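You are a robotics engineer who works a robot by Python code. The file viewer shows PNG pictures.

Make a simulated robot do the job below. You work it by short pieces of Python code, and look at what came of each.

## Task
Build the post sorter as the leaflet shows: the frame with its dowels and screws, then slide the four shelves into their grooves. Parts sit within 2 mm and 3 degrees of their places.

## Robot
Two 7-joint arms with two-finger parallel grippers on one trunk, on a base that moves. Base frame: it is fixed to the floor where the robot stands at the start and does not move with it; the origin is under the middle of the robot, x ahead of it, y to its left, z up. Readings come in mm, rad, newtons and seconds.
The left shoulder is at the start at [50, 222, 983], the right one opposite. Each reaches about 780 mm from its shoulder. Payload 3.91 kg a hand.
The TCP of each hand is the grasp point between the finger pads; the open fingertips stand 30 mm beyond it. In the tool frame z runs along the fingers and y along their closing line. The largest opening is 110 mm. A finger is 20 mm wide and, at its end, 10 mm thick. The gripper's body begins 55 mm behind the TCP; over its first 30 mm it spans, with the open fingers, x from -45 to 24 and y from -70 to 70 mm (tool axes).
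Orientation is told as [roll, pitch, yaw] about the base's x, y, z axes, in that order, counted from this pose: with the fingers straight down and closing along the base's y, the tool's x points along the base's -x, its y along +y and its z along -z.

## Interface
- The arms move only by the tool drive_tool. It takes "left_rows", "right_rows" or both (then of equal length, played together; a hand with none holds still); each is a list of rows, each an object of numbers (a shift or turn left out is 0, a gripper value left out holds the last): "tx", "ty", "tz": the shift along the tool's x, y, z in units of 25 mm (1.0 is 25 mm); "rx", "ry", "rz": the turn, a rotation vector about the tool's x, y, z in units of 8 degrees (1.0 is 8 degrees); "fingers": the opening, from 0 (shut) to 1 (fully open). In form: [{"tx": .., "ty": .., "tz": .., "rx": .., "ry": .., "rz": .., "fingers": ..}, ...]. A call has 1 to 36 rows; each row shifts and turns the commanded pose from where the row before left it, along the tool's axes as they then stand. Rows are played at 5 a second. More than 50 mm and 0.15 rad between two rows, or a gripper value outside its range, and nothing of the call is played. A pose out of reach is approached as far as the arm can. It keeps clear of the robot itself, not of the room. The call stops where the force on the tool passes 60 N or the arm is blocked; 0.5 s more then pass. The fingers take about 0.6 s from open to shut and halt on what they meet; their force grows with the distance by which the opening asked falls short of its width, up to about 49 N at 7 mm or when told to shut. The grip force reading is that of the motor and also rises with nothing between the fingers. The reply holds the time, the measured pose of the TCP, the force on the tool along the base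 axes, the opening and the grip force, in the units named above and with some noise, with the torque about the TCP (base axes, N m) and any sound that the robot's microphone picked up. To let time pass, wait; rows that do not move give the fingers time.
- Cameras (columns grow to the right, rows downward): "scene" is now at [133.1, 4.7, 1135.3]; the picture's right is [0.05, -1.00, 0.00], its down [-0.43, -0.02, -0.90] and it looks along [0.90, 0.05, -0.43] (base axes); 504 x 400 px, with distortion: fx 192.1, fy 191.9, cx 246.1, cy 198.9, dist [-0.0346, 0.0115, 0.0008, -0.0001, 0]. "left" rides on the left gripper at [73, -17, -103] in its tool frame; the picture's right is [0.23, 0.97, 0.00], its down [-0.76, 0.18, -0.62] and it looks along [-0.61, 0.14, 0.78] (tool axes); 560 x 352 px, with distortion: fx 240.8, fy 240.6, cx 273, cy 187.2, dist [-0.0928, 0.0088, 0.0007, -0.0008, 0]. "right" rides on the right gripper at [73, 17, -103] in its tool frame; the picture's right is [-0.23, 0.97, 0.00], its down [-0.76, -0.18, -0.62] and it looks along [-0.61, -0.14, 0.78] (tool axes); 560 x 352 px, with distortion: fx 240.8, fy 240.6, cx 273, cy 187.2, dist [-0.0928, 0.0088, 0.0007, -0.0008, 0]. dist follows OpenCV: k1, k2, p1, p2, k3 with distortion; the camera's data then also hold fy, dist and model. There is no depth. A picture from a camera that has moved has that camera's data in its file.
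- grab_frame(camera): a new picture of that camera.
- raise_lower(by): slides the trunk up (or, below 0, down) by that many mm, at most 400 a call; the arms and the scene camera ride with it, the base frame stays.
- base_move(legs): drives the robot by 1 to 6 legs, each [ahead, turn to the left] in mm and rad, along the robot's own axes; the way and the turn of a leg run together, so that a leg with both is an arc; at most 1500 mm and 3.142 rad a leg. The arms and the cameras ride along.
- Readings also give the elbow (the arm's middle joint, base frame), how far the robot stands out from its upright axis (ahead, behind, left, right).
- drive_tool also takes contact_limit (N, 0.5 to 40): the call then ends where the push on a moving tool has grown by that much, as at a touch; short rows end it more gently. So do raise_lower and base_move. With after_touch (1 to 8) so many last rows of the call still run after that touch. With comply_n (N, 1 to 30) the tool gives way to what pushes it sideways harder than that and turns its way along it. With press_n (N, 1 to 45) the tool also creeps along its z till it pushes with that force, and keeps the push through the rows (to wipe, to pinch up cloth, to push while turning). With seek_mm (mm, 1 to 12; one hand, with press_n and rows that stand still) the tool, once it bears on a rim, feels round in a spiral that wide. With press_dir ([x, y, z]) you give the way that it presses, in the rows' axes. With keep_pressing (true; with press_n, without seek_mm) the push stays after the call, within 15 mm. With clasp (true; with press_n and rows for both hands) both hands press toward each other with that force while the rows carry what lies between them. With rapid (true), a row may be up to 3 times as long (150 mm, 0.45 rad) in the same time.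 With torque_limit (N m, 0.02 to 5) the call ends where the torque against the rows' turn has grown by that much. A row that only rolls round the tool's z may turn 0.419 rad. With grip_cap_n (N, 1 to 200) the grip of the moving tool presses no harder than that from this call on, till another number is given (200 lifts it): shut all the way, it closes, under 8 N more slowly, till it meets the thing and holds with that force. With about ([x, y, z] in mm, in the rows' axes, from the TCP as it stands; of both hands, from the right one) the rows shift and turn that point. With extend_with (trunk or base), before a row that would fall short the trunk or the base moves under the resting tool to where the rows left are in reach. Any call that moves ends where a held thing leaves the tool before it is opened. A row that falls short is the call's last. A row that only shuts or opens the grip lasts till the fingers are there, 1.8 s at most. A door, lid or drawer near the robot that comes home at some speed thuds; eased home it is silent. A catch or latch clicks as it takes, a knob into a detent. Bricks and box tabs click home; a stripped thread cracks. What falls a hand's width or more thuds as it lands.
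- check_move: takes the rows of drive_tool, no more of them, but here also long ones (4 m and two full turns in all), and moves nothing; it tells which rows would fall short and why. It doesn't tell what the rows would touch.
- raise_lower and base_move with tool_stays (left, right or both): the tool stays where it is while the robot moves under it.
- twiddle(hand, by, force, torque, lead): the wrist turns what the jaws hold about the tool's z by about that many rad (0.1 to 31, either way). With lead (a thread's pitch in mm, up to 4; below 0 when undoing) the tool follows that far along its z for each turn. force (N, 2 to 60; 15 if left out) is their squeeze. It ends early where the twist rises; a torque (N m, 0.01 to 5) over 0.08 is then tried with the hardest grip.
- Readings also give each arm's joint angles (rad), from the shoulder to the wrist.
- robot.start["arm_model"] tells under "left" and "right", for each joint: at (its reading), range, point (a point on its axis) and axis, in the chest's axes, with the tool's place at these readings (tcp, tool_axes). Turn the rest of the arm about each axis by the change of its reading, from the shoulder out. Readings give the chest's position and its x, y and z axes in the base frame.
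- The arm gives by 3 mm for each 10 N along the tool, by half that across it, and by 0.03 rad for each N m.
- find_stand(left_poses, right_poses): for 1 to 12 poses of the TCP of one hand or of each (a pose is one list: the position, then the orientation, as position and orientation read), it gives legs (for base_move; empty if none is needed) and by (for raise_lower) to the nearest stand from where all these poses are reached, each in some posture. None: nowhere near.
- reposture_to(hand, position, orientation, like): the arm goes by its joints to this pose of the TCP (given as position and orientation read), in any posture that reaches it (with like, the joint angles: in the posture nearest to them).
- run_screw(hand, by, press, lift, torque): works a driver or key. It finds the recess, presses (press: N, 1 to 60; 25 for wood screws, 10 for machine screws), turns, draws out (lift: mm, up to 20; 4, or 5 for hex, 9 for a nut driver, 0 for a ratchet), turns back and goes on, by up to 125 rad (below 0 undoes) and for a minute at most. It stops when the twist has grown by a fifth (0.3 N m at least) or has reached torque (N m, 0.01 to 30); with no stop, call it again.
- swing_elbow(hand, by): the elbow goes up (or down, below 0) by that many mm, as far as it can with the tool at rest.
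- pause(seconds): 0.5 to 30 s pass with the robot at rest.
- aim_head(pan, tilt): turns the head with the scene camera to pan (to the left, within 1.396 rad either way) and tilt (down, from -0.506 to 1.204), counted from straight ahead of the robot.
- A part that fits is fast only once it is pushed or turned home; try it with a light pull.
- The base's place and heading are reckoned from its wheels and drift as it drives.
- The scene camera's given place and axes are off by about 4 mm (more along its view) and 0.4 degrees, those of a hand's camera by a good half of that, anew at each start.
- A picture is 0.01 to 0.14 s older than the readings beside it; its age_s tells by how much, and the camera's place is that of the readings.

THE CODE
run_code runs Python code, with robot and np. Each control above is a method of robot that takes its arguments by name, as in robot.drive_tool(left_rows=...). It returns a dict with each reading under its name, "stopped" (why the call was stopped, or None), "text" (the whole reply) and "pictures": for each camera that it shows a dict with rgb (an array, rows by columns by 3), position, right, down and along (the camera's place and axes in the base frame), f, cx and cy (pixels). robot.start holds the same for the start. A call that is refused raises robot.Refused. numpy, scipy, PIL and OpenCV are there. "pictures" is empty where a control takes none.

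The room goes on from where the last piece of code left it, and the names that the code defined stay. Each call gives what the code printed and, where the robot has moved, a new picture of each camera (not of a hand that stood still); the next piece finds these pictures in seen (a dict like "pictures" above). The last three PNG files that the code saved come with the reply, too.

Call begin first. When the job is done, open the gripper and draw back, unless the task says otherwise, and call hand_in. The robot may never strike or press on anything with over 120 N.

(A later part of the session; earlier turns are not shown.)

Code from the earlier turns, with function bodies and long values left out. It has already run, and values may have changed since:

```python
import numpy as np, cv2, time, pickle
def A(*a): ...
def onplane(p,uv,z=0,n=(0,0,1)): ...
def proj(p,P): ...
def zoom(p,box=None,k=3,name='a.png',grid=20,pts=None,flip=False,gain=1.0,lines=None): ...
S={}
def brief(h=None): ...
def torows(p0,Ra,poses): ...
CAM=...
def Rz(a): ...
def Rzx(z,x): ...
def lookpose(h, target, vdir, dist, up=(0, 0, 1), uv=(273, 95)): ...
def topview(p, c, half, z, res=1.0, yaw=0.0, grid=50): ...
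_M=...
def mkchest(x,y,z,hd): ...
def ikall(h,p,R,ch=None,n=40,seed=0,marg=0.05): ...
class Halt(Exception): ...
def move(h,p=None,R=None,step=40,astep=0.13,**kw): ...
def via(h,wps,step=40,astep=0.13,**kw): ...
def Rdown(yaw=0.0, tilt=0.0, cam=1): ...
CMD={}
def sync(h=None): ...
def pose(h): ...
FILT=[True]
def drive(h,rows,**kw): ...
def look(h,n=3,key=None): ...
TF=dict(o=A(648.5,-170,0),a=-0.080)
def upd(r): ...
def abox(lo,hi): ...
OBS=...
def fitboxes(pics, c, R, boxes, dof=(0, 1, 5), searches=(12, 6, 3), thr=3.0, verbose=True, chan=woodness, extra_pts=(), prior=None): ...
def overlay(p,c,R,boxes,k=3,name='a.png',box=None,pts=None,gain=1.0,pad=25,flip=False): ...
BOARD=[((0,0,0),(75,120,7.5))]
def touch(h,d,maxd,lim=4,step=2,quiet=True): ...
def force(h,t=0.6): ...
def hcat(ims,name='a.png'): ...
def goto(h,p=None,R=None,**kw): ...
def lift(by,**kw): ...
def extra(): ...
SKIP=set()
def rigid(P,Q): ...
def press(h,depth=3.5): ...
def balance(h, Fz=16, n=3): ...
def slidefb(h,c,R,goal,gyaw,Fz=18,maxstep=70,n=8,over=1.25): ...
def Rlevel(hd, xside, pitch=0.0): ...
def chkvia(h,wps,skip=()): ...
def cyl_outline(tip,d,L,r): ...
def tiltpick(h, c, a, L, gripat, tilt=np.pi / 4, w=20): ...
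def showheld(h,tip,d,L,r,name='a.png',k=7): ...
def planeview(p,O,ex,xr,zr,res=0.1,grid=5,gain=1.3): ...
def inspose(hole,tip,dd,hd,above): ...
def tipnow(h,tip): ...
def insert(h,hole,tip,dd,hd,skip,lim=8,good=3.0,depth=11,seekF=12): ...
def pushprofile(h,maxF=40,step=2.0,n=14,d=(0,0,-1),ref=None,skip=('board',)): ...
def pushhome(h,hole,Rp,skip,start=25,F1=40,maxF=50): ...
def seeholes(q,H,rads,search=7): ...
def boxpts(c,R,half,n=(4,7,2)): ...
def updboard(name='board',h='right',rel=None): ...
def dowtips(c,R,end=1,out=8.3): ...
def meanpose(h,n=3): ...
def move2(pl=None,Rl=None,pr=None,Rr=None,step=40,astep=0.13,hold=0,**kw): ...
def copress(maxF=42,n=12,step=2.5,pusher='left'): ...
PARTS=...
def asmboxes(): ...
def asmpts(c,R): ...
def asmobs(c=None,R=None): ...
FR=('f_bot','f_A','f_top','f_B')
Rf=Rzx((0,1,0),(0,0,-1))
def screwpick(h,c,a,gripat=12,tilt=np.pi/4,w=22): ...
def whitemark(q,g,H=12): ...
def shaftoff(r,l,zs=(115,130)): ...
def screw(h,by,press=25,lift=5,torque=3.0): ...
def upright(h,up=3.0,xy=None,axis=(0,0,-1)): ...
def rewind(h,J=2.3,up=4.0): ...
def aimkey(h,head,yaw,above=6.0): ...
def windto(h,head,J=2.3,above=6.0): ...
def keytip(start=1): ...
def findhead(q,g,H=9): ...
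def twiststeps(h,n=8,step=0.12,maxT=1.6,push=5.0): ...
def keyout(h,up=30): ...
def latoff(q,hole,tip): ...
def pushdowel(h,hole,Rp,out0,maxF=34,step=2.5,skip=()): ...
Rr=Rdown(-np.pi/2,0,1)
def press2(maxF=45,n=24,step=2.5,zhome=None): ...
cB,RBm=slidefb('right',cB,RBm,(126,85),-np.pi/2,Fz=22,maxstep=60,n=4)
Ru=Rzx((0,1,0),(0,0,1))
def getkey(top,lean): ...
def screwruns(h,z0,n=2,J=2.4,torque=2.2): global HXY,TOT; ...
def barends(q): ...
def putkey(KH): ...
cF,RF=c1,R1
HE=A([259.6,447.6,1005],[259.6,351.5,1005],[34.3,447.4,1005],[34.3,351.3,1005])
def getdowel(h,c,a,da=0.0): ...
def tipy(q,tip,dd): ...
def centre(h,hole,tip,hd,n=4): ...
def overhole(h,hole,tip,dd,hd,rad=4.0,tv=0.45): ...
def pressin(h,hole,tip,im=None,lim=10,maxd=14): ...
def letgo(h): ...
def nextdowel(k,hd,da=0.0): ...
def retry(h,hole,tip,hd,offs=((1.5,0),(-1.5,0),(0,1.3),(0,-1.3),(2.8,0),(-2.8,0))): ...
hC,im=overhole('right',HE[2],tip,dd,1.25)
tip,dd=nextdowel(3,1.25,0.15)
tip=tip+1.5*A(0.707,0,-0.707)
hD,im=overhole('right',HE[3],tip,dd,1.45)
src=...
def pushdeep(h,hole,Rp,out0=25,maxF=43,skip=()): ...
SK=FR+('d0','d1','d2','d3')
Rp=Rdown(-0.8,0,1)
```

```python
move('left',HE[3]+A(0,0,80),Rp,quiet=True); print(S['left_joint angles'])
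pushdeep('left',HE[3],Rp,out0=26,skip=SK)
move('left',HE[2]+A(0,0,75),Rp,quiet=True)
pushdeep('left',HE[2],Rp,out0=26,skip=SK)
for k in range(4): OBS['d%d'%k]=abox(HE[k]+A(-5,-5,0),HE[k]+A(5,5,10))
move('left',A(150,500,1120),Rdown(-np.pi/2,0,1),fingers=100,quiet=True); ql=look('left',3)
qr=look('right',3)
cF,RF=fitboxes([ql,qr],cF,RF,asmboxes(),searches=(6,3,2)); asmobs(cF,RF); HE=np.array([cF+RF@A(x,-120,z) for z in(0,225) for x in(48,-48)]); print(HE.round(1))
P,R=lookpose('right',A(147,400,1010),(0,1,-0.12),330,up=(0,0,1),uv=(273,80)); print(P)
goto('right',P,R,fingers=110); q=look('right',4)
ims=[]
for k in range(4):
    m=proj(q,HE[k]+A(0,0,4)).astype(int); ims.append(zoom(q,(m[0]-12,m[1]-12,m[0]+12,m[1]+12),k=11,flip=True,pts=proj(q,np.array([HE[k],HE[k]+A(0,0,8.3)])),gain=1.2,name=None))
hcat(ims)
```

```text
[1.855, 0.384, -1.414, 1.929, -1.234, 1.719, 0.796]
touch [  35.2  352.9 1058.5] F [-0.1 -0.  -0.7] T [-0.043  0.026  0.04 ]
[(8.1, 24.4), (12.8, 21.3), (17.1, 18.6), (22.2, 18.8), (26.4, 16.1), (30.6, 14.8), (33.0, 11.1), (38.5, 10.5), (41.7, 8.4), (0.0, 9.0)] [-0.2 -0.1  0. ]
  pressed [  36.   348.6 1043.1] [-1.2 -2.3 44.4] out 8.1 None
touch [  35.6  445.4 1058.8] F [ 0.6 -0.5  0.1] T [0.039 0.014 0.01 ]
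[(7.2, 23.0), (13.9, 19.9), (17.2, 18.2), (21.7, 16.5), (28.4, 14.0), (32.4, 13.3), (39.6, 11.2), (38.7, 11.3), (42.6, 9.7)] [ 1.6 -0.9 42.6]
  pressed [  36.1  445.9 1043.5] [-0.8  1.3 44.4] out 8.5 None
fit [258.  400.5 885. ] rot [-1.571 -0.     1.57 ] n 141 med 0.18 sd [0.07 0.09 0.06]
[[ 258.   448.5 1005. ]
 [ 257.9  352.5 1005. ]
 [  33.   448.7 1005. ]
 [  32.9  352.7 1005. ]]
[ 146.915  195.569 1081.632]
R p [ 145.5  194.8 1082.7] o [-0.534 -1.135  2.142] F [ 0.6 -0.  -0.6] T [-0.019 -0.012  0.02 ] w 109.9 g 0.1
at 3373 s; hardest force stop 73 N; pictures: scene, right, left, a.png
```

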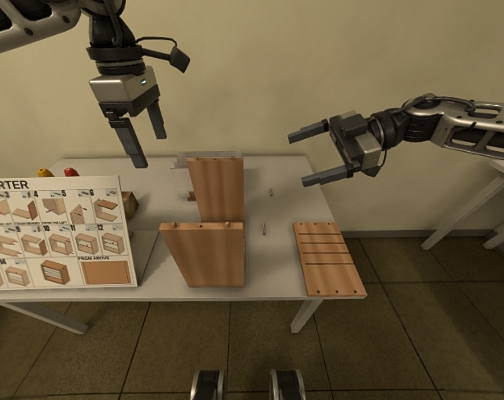

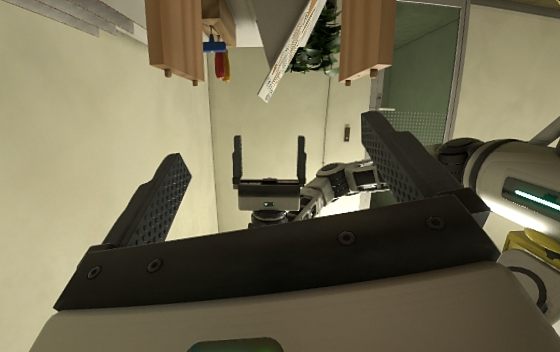

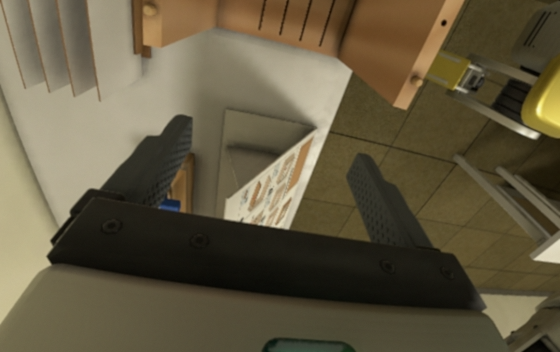

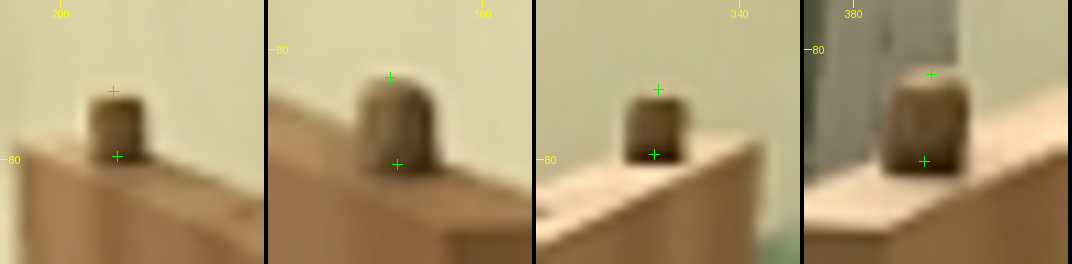

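```python
import inspect
import os
import subprocess
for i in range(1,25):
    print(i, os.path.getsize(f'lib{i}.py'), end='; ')
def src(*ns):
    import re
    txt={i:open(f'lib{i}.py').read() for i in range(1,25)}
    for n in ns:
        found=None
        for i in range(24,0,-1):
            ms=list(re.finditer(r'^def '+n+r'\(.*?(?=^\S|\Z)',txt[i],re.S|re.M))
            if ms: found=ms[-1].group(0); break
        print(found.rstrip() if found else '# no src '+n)
print()
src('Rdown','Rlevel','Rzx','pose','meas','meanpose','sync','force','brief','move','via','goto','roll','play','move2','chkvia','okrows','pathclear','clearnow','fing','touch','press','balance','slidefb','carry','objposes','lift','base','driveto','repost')
```

```text
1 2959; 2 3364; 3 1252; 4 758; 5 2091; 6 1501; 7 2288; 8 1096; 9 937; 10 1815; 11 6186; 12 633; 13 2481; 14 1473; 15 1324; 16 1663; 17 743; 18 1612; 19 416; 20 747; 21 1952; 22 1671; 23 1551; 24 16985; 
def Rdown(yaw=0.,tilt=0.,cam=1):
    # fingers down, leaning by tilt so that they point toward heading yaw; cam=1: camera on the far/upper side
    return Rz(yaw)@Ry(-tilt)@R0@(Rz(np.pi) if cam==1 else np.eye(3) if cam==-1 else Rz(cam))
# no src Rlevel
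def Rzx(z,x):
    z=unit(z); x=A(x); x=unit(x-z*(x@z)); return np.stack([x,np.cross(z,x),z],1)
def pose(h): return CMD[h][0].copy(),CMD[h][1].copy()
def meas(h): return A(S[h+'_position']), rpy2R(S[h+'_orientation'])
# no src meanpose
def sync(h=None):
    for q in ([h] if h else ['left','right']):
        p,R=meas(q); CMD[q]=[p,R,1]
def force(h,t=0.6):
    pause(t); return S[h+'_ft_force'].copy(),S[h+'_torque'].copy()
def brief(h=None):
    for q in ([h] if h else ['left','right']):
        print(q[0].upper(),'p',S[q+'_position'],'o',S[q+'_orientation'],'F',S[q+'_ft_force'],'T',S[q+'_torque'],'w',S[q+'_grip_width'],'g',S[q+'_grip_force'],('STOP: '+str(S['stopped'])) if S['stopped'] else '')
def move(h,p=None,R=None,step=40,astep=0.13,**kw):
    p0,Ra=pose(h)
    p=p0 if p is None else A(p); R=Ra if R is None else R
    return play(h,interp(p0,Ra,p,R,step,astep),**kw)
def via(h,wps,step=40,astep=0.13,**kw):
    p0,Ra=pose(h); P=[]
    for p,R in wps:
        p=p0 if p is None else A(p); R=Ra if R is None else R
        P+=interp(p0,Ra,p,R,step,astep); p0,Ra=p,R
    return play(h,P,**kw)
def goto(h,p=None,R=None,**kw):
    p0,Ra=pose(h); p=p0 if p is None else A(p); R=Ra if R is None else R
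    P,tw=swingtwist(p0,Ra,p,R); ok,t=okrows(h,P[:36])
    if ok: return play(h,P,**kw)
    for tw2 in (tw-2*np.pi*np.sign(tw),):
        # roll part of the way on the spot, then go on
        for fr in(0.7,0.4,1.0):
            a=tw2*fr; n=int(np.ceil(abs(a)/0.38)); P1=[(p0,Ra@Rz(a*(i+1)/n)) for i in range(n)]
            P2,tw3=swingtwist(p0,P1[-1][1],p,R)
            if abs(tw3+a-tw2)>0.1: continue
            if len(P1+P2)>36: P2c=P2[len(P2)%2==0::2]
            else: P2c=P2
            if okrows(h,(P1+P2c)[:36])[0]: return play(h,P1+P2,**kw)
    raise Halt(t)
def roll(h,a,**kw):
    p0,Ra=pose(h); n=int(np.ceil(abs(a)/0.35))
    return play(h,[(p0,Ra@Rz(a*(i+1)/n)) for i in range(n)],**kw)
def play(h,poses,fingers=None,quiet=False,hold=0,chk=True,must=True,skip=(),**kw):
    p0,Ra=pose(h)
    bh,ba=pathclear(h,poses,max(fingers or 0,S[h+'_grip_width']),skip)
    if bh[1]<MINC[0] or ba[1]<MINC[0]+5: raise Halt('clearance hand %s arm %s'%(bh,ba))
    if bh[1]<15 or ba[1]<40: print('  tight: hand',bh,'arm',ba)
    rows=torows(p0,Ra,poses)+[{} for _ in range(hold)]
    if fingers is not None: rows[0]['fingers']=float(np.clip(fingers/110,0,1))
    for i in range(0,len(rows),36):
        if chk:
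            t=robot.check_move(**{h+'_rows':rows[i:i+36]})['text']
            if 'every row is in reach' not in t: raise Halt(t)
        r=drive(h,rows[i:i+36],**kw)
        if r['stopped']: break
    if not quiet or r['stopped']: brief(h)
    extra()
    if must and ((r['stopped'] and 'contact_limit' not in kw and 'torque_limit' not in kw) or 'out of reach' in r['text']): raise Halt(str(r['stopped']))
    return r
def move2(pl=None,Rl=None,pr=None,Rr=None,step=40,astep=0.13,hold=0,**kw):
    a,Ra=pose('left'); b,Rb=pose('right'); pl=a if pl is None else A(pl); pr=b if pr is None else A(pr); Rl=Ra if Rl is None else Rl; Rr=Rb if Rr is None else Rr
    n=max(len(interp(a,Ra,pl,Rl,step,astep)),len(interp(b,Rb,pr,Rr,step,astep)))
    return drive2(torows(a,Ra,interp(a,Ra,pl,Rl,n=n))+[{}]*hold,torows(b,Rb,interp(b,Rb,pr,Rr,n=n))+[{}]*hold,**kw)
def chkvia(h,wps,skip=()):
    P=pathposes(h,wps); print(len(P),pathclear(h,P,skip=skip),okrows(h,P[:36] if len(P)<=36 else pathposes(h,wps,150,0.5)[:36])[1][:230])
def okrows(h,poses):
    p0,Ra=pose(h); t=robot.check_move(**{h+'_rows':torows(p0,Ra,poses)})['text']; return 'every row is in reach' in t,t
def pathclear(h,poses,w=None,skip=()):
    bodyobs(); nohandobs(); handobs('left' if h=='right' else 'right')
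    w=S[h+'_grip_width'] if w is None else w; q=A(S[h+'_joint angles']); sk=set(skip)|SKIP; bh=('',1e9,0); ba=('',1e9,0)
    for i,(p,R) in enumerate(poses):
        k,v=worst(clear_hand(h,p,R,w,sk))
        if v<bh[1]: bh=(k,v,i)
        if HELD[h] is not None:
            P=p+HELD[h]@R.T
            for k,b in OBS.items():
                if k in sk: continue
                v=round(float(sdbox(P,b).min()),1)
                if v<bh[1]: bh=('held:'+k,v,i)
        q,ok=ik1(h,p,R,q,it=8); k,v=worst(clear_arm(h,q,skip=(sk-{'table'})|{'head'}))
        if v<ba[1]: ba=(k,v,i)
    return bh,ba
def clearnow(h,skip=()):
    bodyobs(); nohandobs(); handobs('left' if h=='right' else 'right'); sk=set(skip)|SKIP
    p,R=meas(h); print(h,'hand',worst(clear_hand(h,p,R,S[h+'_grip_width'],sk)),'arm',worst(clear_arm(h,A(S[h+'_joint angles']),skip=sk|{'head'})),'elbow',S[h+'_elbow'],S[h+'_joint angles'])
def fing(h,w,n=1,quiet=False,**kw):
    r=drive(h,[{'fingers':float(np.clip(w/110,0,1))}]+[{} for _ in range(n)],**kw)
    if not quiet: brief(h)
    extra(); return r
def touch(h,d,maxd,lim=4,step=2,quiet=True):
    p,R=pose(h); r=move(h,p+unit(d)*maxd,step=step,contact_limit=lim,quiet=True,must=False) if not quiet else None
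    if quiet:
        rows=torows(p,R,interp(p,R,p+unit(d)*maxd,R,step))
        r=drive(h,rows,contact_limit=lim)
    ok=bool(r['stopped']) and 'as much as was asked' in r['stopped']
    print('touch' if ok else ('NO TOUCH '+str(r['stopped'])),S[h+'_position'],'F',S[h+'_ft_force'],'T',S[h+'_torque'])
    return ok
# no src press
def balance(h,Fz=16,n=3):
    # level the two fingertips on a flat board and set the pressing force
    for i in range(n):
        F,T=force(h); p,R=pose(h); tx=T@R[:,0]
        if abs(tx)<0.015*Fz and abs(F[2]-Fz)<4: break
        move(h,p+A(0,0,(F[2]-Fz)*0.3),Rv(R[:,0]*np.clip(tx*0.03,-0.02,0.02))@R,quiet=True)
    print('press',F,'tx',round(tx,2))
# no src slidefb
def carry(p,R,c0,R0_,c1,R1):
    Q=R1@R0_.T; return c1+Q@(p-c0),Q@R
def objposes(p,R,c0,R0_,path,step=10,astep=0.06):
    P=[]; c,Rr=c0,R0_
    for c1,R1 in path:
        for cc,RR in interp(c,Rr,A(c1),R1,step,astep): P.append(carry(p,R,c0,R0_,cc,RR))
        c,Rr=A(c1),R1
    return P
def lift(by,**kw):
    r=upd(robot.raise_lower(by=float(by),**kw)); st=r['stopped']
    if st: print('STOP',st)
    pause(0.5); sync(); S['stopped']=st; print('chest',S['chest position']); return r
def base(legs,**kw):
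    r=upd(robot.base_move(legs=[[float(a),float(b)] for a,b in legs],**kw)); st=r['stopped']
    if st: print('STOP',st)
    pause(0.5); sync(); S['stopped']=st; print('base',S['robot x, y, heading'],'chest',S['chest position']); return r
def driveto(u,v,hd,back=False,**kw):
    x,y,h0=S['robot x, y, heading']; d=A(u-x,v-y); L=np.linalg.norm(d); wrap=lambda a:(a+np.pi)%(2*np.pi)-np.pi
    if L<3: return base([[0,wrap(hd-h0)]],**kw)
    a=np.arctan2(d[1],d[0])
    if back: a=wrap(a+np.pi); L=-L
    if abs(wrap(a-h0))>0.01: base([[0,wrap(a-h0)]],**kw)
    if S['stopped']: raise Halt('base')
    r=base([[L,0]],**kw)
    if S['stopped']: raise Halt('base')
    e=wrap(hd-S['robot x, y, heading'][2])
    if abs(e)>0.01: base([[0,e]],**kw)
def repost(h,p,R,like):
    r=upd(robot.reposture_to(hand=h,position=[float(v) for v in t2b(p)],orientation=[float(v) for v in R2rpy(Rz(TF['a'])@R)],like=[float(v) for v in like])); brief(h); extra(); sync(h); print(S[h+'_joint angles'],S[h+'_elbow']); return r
at 3373 s; pictures: none, as the robot has not moved
```

```python
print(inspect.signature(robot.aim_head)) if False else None
for k in ['B','f_bot','f_A','f_top','d0','shelves','rack','T','block','leaf','leafs']: print(k,OBS[k][0].round(1),OBS[k][2])
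print(BOARD, PARTS, cB, RBm, CAM)
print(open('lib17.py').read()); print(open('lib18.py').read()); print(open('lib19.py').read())
r=upd(robot.aim_head(pan=-0.35,tilt=0.75)); q=look('scene',2); zoom(q,k=2,name='a.png',grid=50)
print(S['robot x, y, heading'],S['chest position'],TF)
```

```text
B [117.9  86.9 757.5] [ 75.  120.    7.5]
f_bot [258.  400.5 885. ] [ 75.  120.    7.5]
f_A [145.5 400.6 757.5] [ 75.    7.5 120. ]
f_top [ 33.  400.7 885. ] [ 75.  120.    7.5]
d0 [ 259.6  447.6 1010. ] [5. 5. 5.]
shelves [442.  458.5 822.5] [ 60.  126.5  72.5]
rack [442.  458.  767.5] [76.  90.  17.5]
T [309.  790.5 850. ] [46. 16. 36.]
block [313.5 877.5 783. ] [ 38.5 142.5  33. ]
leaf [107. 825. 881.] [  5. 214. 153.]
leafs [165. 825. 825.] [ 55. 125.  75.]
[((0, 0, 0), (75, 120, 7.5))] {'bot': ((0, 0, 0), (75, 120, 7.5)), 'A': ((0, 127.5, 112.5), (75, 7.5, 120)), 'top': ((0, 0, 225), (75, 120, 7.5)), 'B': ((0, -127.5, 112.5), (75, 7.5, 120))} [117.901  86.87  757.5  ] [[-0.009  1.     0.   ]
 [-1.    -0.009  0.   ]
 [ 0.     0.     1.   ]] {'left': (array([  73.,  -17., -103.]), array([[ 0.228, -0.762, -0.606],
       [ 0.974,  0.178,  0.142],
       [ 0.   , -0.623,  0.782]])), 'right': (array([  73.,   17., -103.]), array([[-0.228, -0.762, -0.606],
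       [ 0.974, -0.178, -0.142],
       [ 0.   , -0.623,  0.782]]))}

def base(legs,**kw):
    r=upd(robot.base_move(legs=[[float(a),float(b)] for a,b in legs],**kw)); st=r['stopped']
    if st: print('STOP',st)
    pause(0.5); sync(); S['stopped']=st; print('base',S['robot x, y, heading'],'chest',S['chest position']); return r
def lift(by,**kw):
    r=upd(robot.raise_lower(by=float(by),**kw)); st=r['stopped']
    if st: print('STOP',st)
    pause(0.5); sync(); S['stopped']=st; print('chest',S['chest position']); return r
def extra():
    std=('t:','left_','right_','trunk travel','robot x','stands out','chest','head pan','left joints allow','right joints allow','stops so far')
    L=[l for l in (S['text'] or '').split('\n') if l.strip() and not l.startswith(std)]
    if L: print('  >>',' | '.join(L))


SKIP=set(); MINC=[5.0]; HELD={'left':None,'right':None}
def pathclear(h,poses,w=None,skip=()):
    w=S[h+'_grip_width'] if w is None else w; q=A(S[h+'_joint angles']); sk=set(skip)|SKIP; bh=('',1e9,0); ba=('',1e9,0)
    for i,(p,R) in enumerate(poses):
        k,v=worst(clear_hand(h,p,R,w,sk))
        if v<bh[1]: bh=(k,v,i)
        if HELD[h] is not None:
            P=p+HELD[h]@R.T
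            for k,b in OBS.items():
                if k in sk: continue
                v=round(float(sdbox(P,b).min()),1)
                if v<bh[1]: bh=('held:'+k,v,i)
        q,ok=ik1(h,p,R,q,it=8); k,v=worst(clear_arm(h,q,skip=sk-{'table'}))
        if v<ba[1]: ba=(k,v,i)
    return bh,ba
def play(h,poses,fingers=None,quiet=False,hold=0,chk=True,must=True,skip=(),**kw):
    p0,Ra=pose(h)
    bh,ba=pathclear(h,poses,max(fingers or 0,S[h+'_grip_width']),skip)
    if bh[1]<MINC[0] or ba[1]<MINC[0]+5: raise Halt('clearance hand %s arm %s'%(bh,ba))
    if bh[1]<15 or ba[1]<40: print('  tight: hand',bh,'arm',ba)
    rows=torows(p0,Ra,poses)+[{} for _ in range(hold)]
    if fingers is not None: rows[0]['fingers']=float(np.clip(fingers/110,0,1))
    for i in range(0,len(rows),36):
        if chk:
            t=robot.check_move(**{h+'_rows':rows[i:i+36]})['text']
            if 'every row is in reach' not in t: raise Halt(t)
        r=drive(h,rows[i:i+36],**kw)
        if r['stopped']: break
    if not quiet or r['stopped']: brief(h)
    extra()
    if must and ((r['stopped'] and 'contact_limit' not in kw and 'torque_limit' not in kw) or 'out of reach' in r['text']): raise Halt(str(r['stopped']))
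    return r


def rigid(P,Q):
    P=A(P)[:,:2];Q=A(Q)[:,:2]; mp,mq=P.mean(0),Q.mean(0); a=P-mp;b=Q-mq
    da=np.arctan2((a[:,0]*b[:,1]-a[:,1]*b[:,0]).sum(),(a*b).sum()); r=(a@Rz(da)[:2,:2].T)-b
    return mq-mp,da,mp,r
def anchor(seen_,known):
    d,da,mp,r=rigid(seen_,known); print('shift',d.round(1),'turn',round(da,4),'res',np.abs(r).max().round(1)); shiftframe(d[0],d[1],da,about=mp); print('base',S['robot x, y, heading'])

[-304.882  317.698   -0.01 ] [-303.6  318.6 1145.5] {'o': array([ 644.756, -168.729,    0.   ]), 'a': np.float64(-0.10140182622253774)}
at 3375 s; pictures: scene, a.png
```

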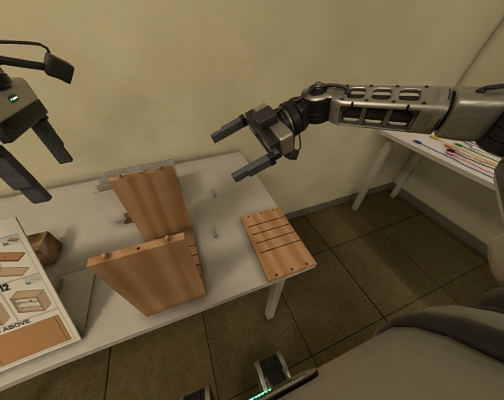

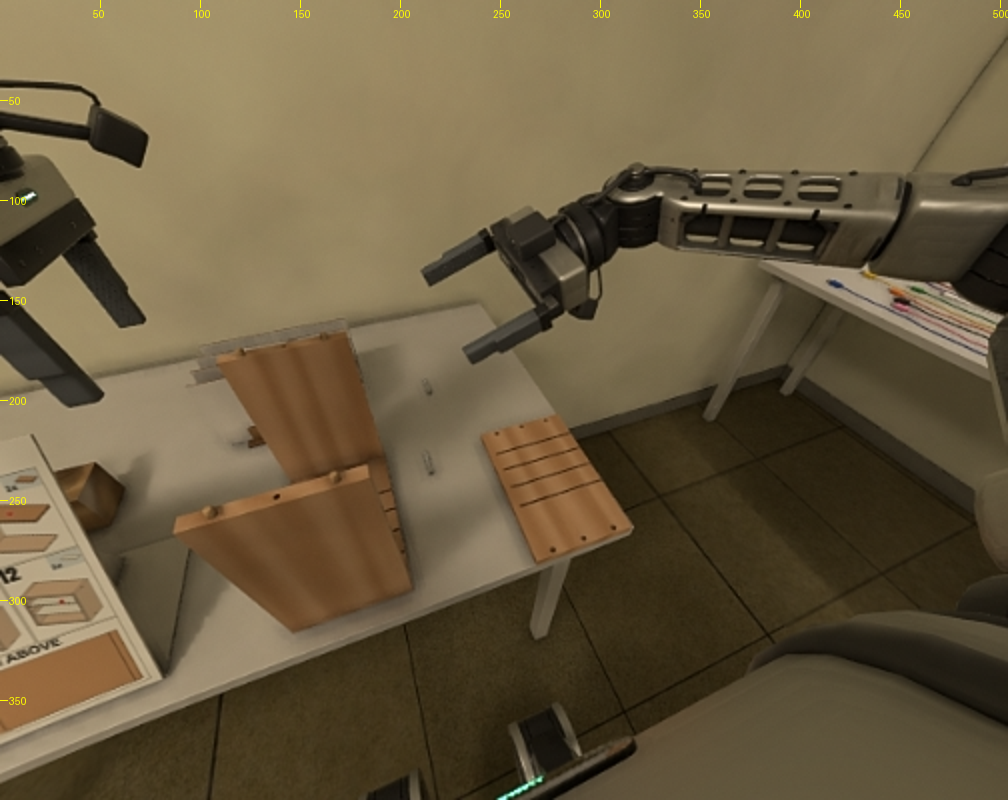

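```python
import dis
def mini(f):
    out=[];
    for ins in dis.get_instructions(f):
        if ins.opname.startswith(('LOAD_','STORE_')) and ins.argrepr: out.append(('=' if ins.opname.startswith('STORE') else '')+ins.argrepr.replace('NULL + ','').replace(' + NULL','').replace('NULL|self + ','.').replace(' + NULL|self','')[:30])
        elif ins.opname in('BINARY_OP','COMPARE_OP'): out.append(ins.argrepr)
        elif ins.opname.startswith('CALL'): out.append('()')
        elif ins.opname=='POP_TOP': out.append(';')
    print(f.__name__,':',' '.join(out))
mini(press); mini(slidefb); mini(Rlevel); mini(meanpose); mini(look); mini(topview); mini(planeview); mini(asmobs); mini(asmboxes); mini(seeholes)
print(S['right_joint angles'],S['left_joint angles']); print(_M['right']['lo'],_M['right']['hi'])
print(Ru,Rf,Rr)
```

```text
press : touch h (0, 0, -1) 20 5 () ; pose h () =p, R move h, p A 0 0 depth () + True ('quiet',) () ; force h () =F, T print 'pressing' F, T () ;
slidefb : range n () =i np arctan2|self R (1, 0) R (0, 0) () =yaw, gyaw yaw - np pi + 2 np pi * % np pi - =e A goal 0 goal 1 c 2 () c - =d abs e () 0.03 bool(<) np linalg norm|self d () 4 bool(<) ; c, R d min 1 maxstep max np linalg norm|self d () 1e-06 () / () * =d np clip|self e -0.3 0.3 () =e slide h, c R, c d + Rz e, over * () R @ Fz () ; look h 2 () =p fitboxes p c, d + Rz e () R @ BOARD (20, 10, 5, 3) ('searches',) () =c, R ; c, R
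Rlevel : A np cos|self hd () np cos|self pitch () * np sin|self hd () np cos|self pitch () * np sin|self pitch () () =z Rzx z, xside A np sin|self hd () np cos|self hd () 0 () * ()
meanpose : =P =Q range n () =i pause 0.5 () ; meas h () =p, R P append|self p () ; Q append|self R () ; ; np mean|self P 0 () Rot from_matrix|self Q () mean|self () as_matrix|self ()
look : rawsnap h, n () =p h 'scene' bool(!=) fix p () =p key p PICS key p
topview : Rz yaw () None None 0 =f Rz yaw () None None 1 =l np isscalar|self half () half, half half =hx, hy rectify p A c 0 c 1 z () l f hy hy hx hx res () =im Image fromarray|self im () =I ImageDraw Draw|self I () =D grid np arange|self int hy, grid // () grid * hy, grid () =g g, hy + res / =u, D line|self u 0 u 8 (255, 255, 0) ('fill',) () ; D text|self u 8 - 9 '%g' round g yaw 0 bool(==) c 1 0 + 1 () % (255, 0, 0) ('fill',) () ; ; np arange|self int hx, grid // () grid * hx, grid () =g g, hx + res / =v D line|self 0 v 8 v (255, 255, 0) ('fill',) () ; D text|self 10 v 5 - '%g' round g yaw 0 bool(==) c 0 0 + 1 () % (255, 0, 0) ('fill',) () ; ; I
planeview : unit ex () =ex rectify p, O ex (0, 0, -1) xr, zr 1 zr 0 res () =im Image fromarray|self np clip|self im, gain * 0 255 () astype|self np uint8 () () =I ImageDraw Draw|self I () =D np arange|self np ceil|self zr 0 grid / () grid * zr 1 grid () =g, zr 1 g - res / =v, D line|self 0 v 25 v (255, 255, 0) ('fill',) () ; D line|self I size 0 25 - v I size 0 v (255, 255, 0) ('fill',) () ; D text|self 27 v 5 - '%g' g % (255, 0, 0) ('fill',) () ; ; np arange|self np ceil|self xr 0 grid / 2 / () grid * 2 * xr 1 grid 2 * () =g, g xr 0 - res / =u, D line|self u 0 u 10 (255, 255, 0) ('fill',) () ; D text|self u 5 - 11 '%g' g % (255, 0, 0) ('fill',) () ; ; I
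asmobs : list OBS () =k k startswith|self 'f_' () OBS k ; c ASM =k A c () R A PARTS k 0 () @ + R A PARTS k 1 () OBS 'f_' k + ;
asmboxes : ASM k =k PARTS k ; =k ; =k
seeholes : zip H, rads () h_ r_ =h_, r_ findhole q, h_ r_, search ('search',) () ; =X =h_ =r_ print X x =x, x None x None 2 round|self 1 () tolist|self () ; =x () ; X ; =r_ =h_ ; =x
[1.808, 1.031, -1.857, 1.747, -0.295, 0.89, 1.518] [1.934, 0.691, -1.534, 1.593, -1.272, 1.829, -0.616]
[-1.152 -0.401 -2.566  0.035 -2.862 -2.007 -3.002] [2.967 2.566 2.566 2.513 2.862 2.007 3.002]
[[0. 1. 0.]
 [0. 0. 1.]
 [1. 0. 0.]] [[ 0. -1.  0.]
 [ 0.  0.  1.]
 [-1.  0.  0.]] [[ 0. -1.  0.]
 [-1. -0.  0.]
 [ 0.  0. -1.]]
at 3375 s; pictures: none, as the robot has not moved
```

```python
Rp=Rzx((0,1,0),(1,0,0)); Rq=Rzx((0,1,0),(-1,0,0))
for bx in(-305,-250,-215):
  for cz in (950,1030,1145):
    ch=mkchest(bx,319,cz,0); o=[]
    for p,R in ((A(122,-35,758),Rp),(A(122,-95,758),Rp),(A(145,342,1012),Rq)):
        s=ikall('right',p,R,ch,n=12); o.append(None if not s else (round(s[0][0],2),s[0][1].round(1).tolist()))
    print(bx,cz,o)
print(pose('right'))
chkvia('right',[(A(120,110,960),Rr)])
```

```text
-305 950 [(0.19, [0.5, 0.9, -0.4, 1.0, -0.6, 1.8, -0.1]), None, (0.77, [1.1, 0.5, -0.7, 1.7, -1.1, 0.8, -2.2])]
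-305 1030 [(0.06, [0.6, 0.8, -0.4, 0.7, -0.8, 1.9, -0.3]), None, (0.57, [0.9, 0.5, -0.8, 1.8, -1.0, 0.8, -2.4])]
-305 1145 [None, None, (0.19, [0.7, 0.5, -0.8, 1.7, -0.9, 0.8, -2.8])]
-250 950 [(0.16, [0.2, 0.9, 0.1, 1.3, -0.7, 1.8, 0.0]), (0.05, [0.3, 1.1, -0.3, 1.0, -0.5, 2.0, -0.2]), (0.53, [0.9, 0.3, -0.4, 2.0, -1.4, 1.1, -1.9])]
-250 1030 [(0.08, [0.2, 0.8, -0.0, 1.0, -0.9, 1.9, -0.2]), None, (0.51, [0.9, 0.6, -0.8, 2.0, -1.1, 0.7, -2.3])]
-250 1145 [None, None, (0.27, [0.6, 0.6, -0.8, 1.9, -1.0, 0.7, -2.7])]
-215 950 [(0.08, [0.0, 0.8, 0.3, 1.4, -0.8, 1.9, 0.1]), (0.05, [1.7, 1.3, -2.5, 1.1, 0.2, 1.8, -0.8]), (0.39, [1.1, 0.6, -0.7, 2.1, -1.2, 0.7, -1.9])]
-215 1030 [(0.05, [0.0, 0.7, 0.2, 1.2, -0.9, 2.0, -0.1]), (0.05, [0.3, 1.1, -0.6, 0.9, -0.4, 2.0, -0.5]), (0.37, [0.9, 0.7, -0.8, 2.1, -1.2, 0.6, -2.2])]
-215 1145 [(0.05, [0.5, 0.8, -0.9, 0.5, -0.5, 2.0, -0.8]), None, (0.32, [0.6, 0.7, -0.9, 2.0, -1.1, 0.6, -2.7])]
(array([ 146.774,  195.492, 1081.739]), array([[ 0.228, -0.974,  0.   ],
       [-0.354, -0.083,  0.931],
       [-0.907, -0.212, -0.364]]))
10 (('f_top', 128.4, 0), ('f_top', 233.8, 9)) every row is in reach
at 3375 s; pictures: scene
```

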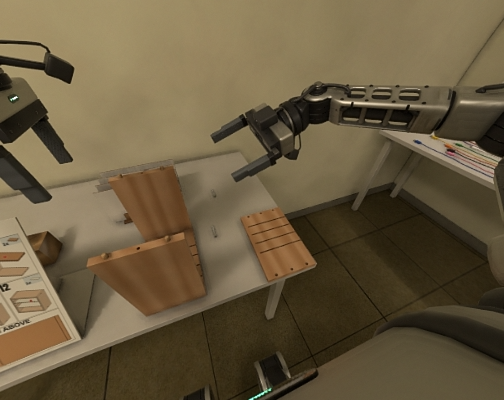

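```python
for bx in(-305,-250):
  for cz in (950,1030):
   for hd,u in((1.3,120),(1.3,90),(1.4,90)):
    z=A(np.cos(hd),np.sin(hd),0); Rp=Rzx(z,(1,0,0))
    ch=mkchest(bx,319,cz,0); o=[]
    for p,R in ((A(u,-35,758),Rp),(A(u,-35,758)-z*60,Rp)):
        s=ikall('right',p,R,ch,n=10); o.append(None if not s else (round(s[0][0],2),s[0][1].round(1).tolist()))
    print(bx,cz,hd,u,o)
move('right',A(120,60,930),Rr,fingers=70); print(S['right_joint angles'])
q=look('right',3); cB,RBm=fitboxes([q],cB,RBm,BOARD); overlay(q,cB,RBm,BOARD,k=3)
```

```text
-305 950 1.3 120 [(0.46, [0.2, 0.9, 0.1, 1.3, -0.7, 1.5, 0.0]), (0.26, [0.2, 0.9, 0.1, 1.1, -0.8, 1.8, -0.0])]
-305 950 1.3 90 [(0.39, [0.0, 0.8, 0.3, 1.4, -0.8, 1.6, 0.1]), (0.2, [0.1, 0.8, 0.4, 1.2, -0.8, 1.8, 0.1])]
-305 950 1.4 90 [(0.32, [0.1, 0.8, 0.2, 1.3, -0.8, 1.7, 0.1]), (0.13, [0.2, 0.9, 0.2, 1.1, -0.8, 1.9, -0.0])]
-305 1030 1.3 120 [(0.36, [0.2, 0.8, -0.0, 1.0, -0.8, 1.6, -0.2]), (0.16, [0.3, 0.8, 0.0, 0.8, -0.9, 1.9, -0.2])]
-305 1030 1.3 90 [(0.32, [0.1, 0.7, 0.2, 1.2, -0.9, 1.7, -0.1]), (0.13, [0.1, 0.8, 0.2, 1.0, -0.9, 1.9, -0.2])]
-305 1030 1.4 90 [(0.24, [0.2, 0.8, 0.0, 1.1, -0.9, 1.8, -0.2]), (0.05, [0.3, 0.8, 0.0, 0.8, -0.9, 2.0, -0.3])]
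-250 950 1.3 120 [(0.33, [-0.1, 0.7, 0.4, 1.5, -0.9, 1.7, 0.2]), (0.15, [-0.0, 0.7, 0.5, 1.3, -0.9, 1.9, 0.1])]
-250 950 1.3 90 [(0.25, [-0.1, 0.6, 0.6, 1.6, -0.9, 1.8, 0.2]), (0.09, [-0.1, 0.7, 0.7, 1.4, -0.9, 1.9, 0.2])]
-250 950 1.4 90 [(0.19, [-0.1, 0.7, 0.5, 1.5, -0.9, 1.8, 0.2]), (0.06, [-0.0, 0.8, 0.5, 1.3, -0.8, 1.9, 0.1])]
-250 1030 1.3 120 [(0.28, [-0.0, 0.7, 0.3, 1.3, -0.9, 1.7, -0.1]), (0.1, [0.0, 0.7, 0.4, 1.1, -1.0, 1.9, -0.1])]
-250 1030 1.3 90 [(0.23, [-0.1, 0.6, 0.4, 1.4, -1.0, 1.8, -0.0]), (0.05, [-0.1, 0.7, 0.5, 1.2, -1.0, 2.0, -0.1])]
-250 1030 1.4 90 [(0.16, [-0.1, 0.6, 0.4, 1.3, -1.0, 1.9, -0.1]), (0.05, [-0.0, 0.8, 0.3, 1.0, -0.9, 2.0, -0.2])]
R p [120.1  56.5 933. ] o [ 0.004 -0.004  1.565] F [-0.1 -0.1 -0.4] T [0.019 0.012 0.   ] w 69.9 g 0.1 
[2.014, 0.929, -2.208, 1.876, -1.389, 1.237, 2.402]
fit [118.5  85.8 757.5] rot [ 0.     0.    -1.586] n 40 med 0.2 sd [0.11 0.08 0.1 ]
at 3377 s; pictures: scene, right, a.png
```

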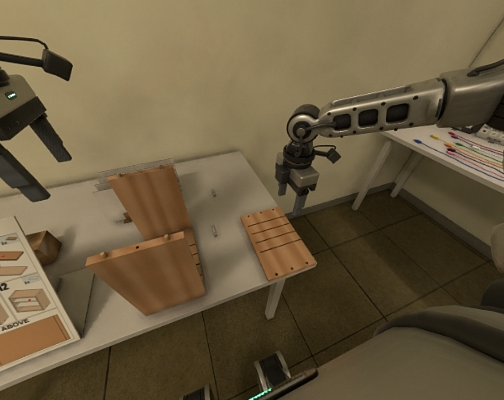

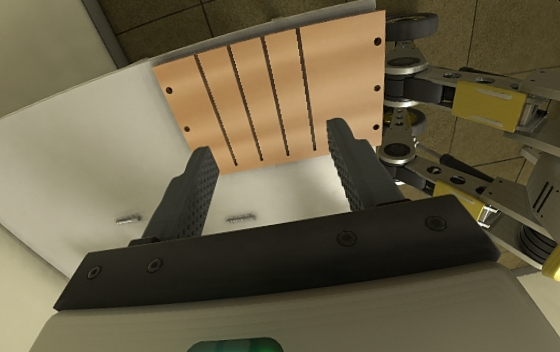

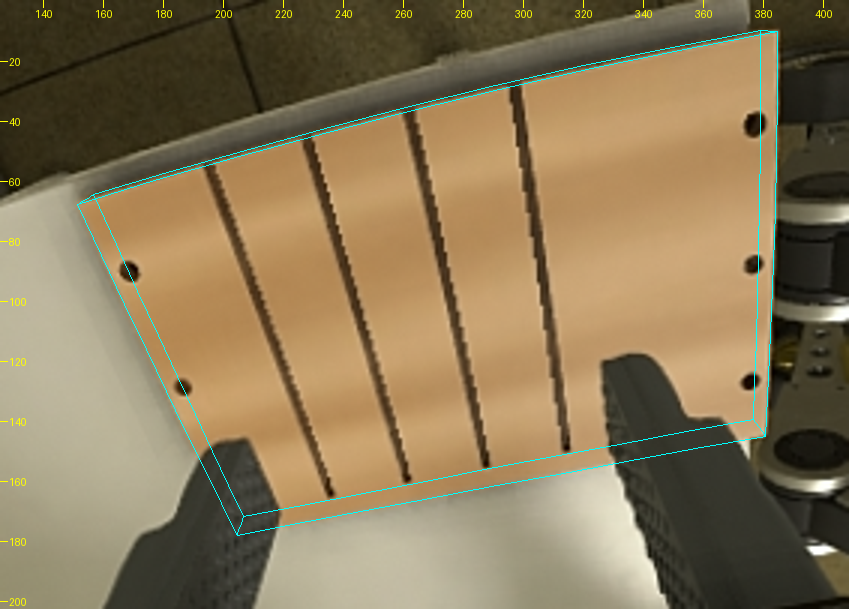

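```python
Hs=[cB+RBm@A(x,y,7.5) for y in(112.5,-112.5) for x in(48,0,-48)]
X=seeholes(q,Hs,[4,3.5,4]*2); print([None if x is None else (RBm.T@(x-cB)).round(1).tolist() for x in X])
OBS['B']=(cB,RBm,A(75,120,7.5))
move('right',A(118,103,806),Rr,fingers=80,quiet=True); print(S['right_joint angles'])
press('right',7); balance('right',22)
cB,RBm=slidefb('right',cB,RBm,(121,52),-np.pi/2,Fz=22,maxstep=40,n=2); brief('right')
q=look('right',2); overlay(q,cB,RBm,BOARD,k=2)
```

```text
[[230.4, 35.6], [231.2, 83.6], None, [5.4, 38.9], [6.1, 86.9], [6.8, 135.0]]
[[48.5, 112.7, 7.5], [0.5, 112.8, 7.5], None, [48.6, -112.4, 7.5], [0.6, -112.4, 7.5], [-47.5, -112.5, 7.5]]
  tight: hand ('B', 11.0, 3) arm ('B', 193.0, 3)
[1.642, 0.756, -2.185, 1.78, -1.635, 1.007, 2.594]
touch [117.  101.5 794.9] F [ 0.4 -0.1  0.9] T [-0.016 -0.042 -0.01 ]
Traceback (most recent call last):
  File "code277", line 5, in <module>
    press('right',7); balance('right',22)
    ~~~~~^^^^^^^^^^^
  File "code77", line 5, in press
    touch(h,(0,0,-1),20,5); p,R=pose(h); move(h,p+A(0,0,-depth),quiet=True); F,T=force(h); print('pressing',F,T)
                                         ~~~~^^^^^^^^^^^^^^^^^^^^^^^^^^^^^^
Halt: clearance hand ('B', -7.3, 0) arm ('B', 174.9, 0)
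at 3381 s; pictures: scene, right
```

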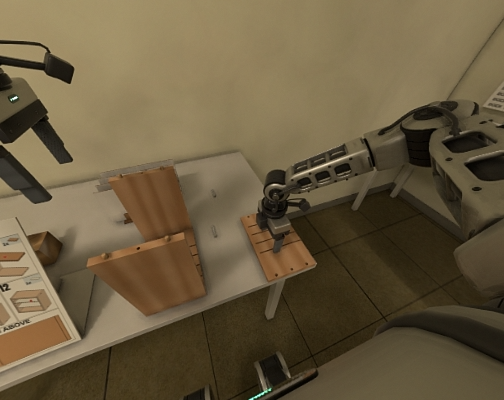

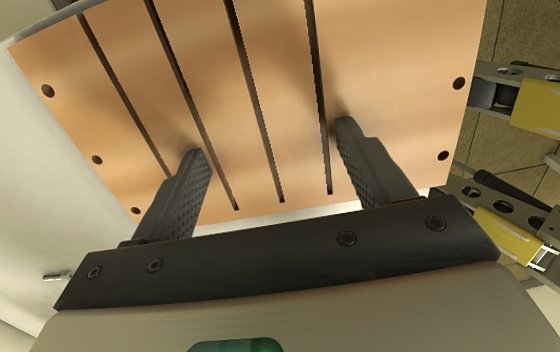

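```python
SKIP|={'B','table'}
try:
    p,R=pose('right'); move('right',p+A(0,0,-7),quiet=True); balance('right',22)
    cB,RBm=slidefb('right',cB,RBm,(121,52),-np.pi/2,Fz=22,maxstep=40,n=2); brief('right')
finally: SKIP-={'B','table'}
q=look('right',2); overlay(q,cB,RBm,BOARD,k=2)
```

```text
press [-4.6 -4.6 23. ] tx -0.09
press [-4.3 -4.6 21.9] tx -0.1
fit [120.6  50.  757.5] rot [ 0.     0.    -1.571] n 14 med 0.82 sd [ 0.13 15.01  0.25]
R p [120.5  74.7 794.7] o [ 0.001 -0.004  1.583] F [-0.6  6.4 18.4] T [ 0.024  0.254 -0.14 ] w 80.0 g 0.0
at 3387 s; pictures: scene, right, a.png
```

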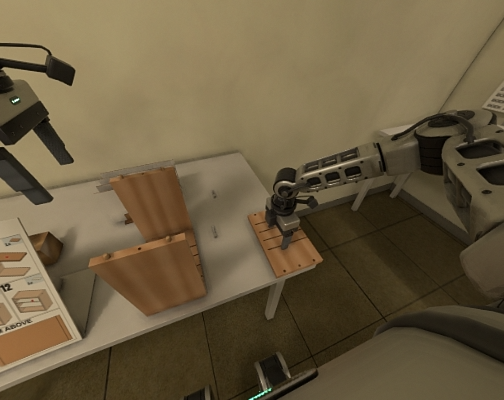

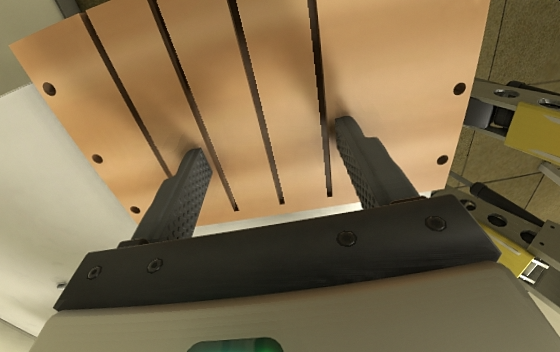

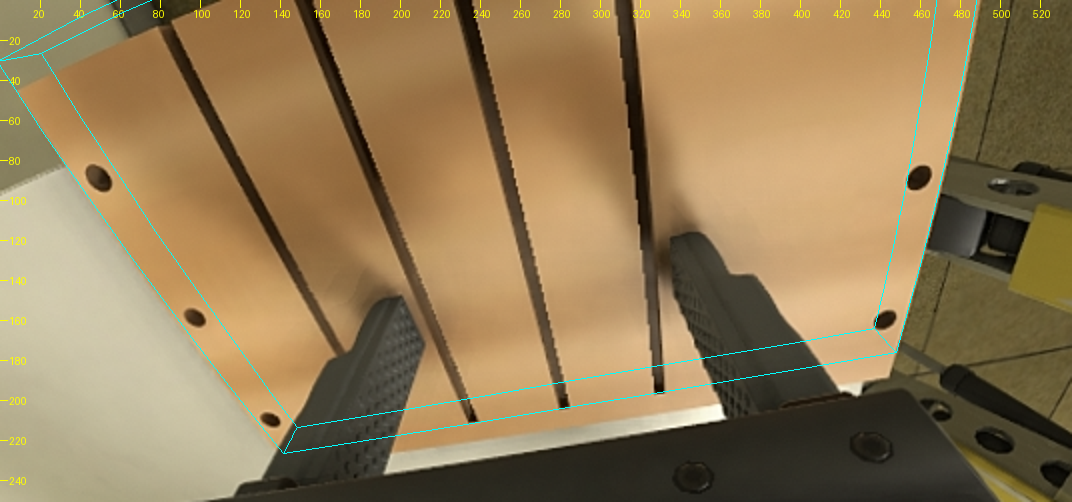

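```python
HB=np.array([(x,y,7.5) for y in(112.5,-112.5) for x in(48,0,-48)],float)
def holefit(q,c,R,search=7):
    X=seeholes(q,[c+R@h for h in HB],[4,3.5,4]*2,search); ok=[i for i,x in enumerate(X) if x is not None]
    d,da,mp,r=rigid([c+R@HB[i] for i in ok],[X[i] for i in ok]); c2=c.copy(); c2[:2]=mp+d+Rz(da)[:2,:2]@(c[:2]-mp)
    print('B',c2.round(1),'yaw',round(np.arctan2(R[1,0],R[0,0])+da,4),'res',np.abs(r).max().round(1)); return c2,Rz(da)@R
cB[1]=59; cB,RBm=holefit(q,cB,RBm)
SKIP|={'B','table'}
try:
    p,R=pose('right'); move('right',p+A(0.5,23.5-cB[1],-1),step=5,quiet=True); F,T=force('right'); print(F,T,S['right_position'])
    q=look('right',2); cB[1]=25; cB,RBm=holefit(q,cB,RBm)
finally: SKIP-={'B','table'}
overlay(q,cB,RBm,BOARD,k=2)
```

```text
[[233.2, 9.7], [234.0, 58.0], [234.8, 106.1], None, [7.7, 61.0], [8.3, 109.5]]
B [121.   59.6 757.5] yaw -1.5849 res 0.8
[-0.2  7.2 23.8] [ 0.009  0.303 -0.1  ] [121.5  36.9 794.4]
[[233.7, -28.0], [234.4, 19.9], [235.1, 67.7], None, [9.6, 22.7], [10.2, 70.7]]
B [122.   21.3 757.5] yaw -1.5836 res 0.1
at 3390 s; pictures: scene, right, a.png
```

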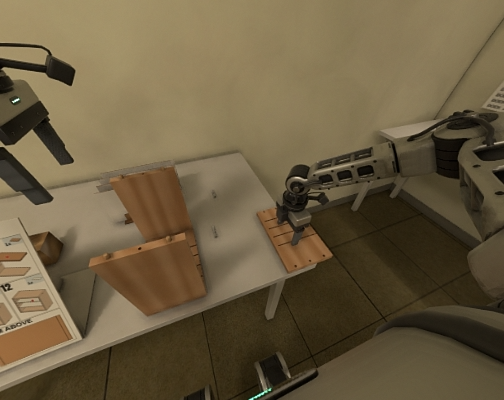

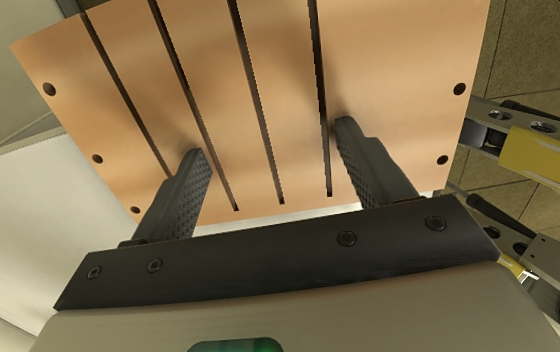

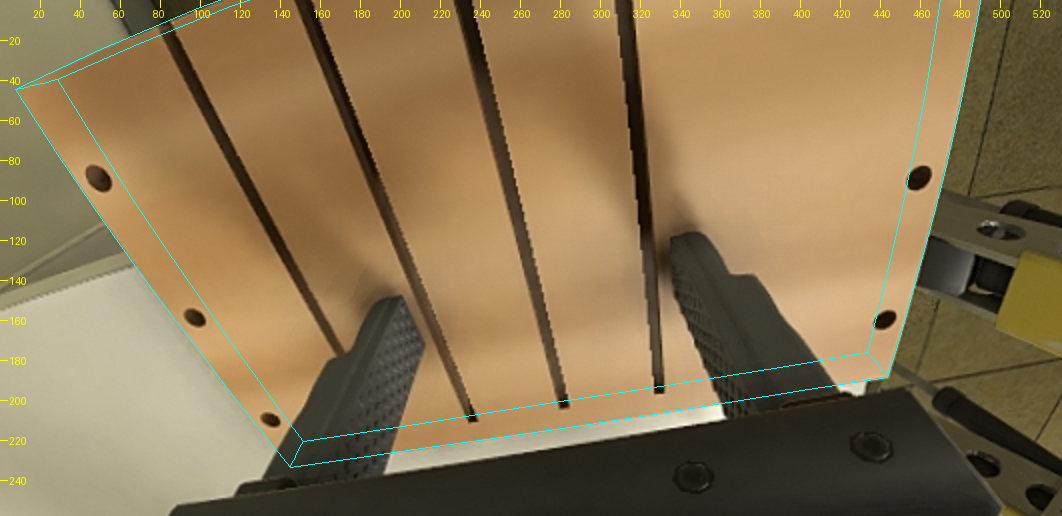

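```python
print(onplane(q,np.array([[10,151.],[60,134.]]),750))
OBS['B']=(cB,RBm,A(75,120,7.5))
p,R=pose('right'); move('right',p+A(0,-3,12),step=3,quiet=True,skip=('B','table')); move('right',A(122,-10,900),quiet=True,skip=('B',))
q=look('right',3); cB,RBm=holefit(q,cB,RBm); fitboxes([q],cB,RBm,BOARD); overlay(q,cB,RBm,BOARD,k=2,pts=np.array([[u,0,750] for u in(0,260,300,350)]),pad=60)
print(S['right_joint angles'],S['left_position'])
```

```text
[[317.994   1.785 750.   ]
 [264.036   1.419 750.   ]]
[[232.5, -34.0], [233.2, 14.0], None, [7.2, -30.8], [7.7, 17.2], [8.5, 64.4]]
B [120.5  15.5 757.5] yaw -1.5837 res 0.5
fit [120.3  15.8 757.5] rot [ 0.     0.    -1.585] n 40 med 0.14 sd [0.14 0.06 0.09]
[1.81, 1.096, -2.073, 1.794, -1.525, 1.271, 2.215] [ 149.8  500.5 1120.7]
at 3393 s; pictures: scene, right, a.png
```

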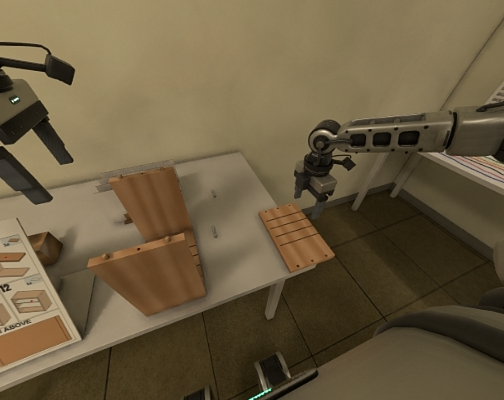

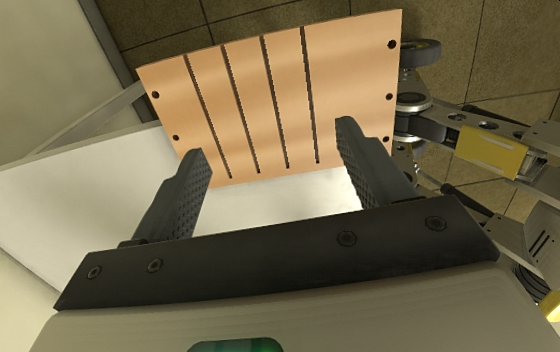

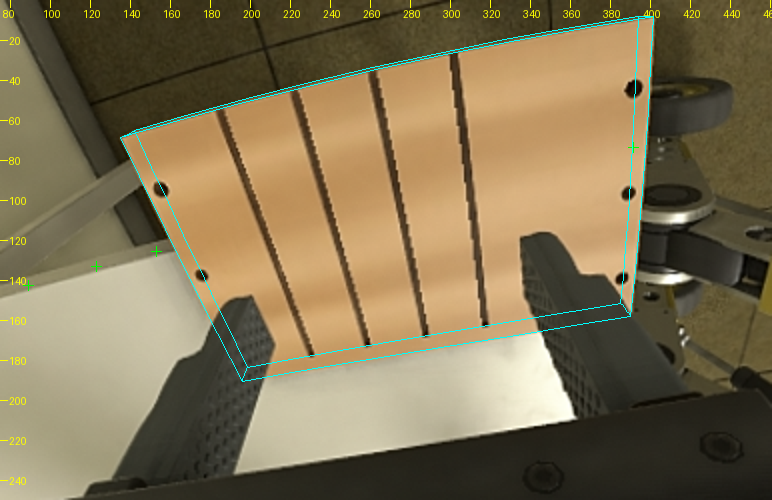

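```python
cB=A(120.4,15.7,757.5); OBS['B']=(cB,RBm,A(75,120,7.5))
hdB=1.33; zB=A(np.cos(hdB),np.sin(hdB),0); Rp=Rzx(zB,(1,0,0)); pG=cB+RBm@A(53,0,0); print(pG)
move('left',A(110,520,1240),quiet=True); move('right',A(100,-90,1020),quiet=True)
lift(-150); print(S['left_position'],S['right_position'])
chkvia('right',[(pG-zB*70+A(0,0,70),Rp),(pG-zB*70,Rp),(pG,Rp)],skip=('B',))
```

```text
[119.716 -37.296 757.5  ]
chest [-303.8  319.4  996.4]
[ 109.1  519.7 1089.8] [ 96.2 -91.7 872.1]
20 (('table', 79.7, 19), ('table', 173.4, 19)) every row is in reach
at 3398 s; pictures: scene, right, left
```

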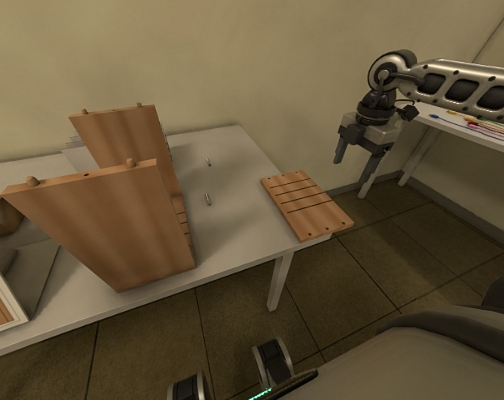

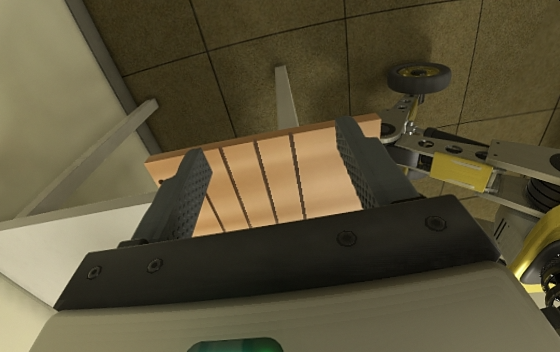

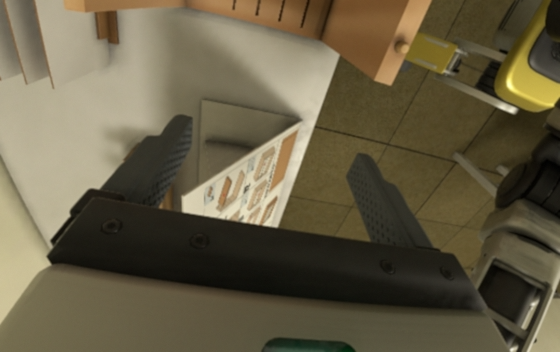

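```python
q=look('scene',1); print(onplane(q,np.array([[392.,112],[500,155]]),750))
via('right',[(pG-zB*75+A(0,0,70),Rp),(pG-zB*70,Rp)],fingers=60); print(S['right_joint angles'],S['right_elbow'])
q=look('right',3); c1,R1=fitboxes([q],cB,RBm,BOARD,dof=(0,1,2)); overlay(q,cB,RBm,BOARD,k=2,box=(0,0,560,352))
```

```text
[[ 587.271 -894.972  750.   ]
 [  81.463 -864.938  750.   ]]
R p [ 103.2 -105.2  757.9] o [-1.578  0.     2.907] F [ 0.6 -0.9  0.9] T [-0.001  0.01   0.02 ] w 60.2 g 0.1 
[1.199, 1.141, -2.091, 0.817, 0.391, 1.775, -0.724] [-131. -167.  935.]
fit [127.4 130.4 777.2] rot [ 0.     0.    -1.584] n 11 med 0.07 sd [15.    4.82  0.78]
at 3403 s; pictures: scene, right, a.png
```

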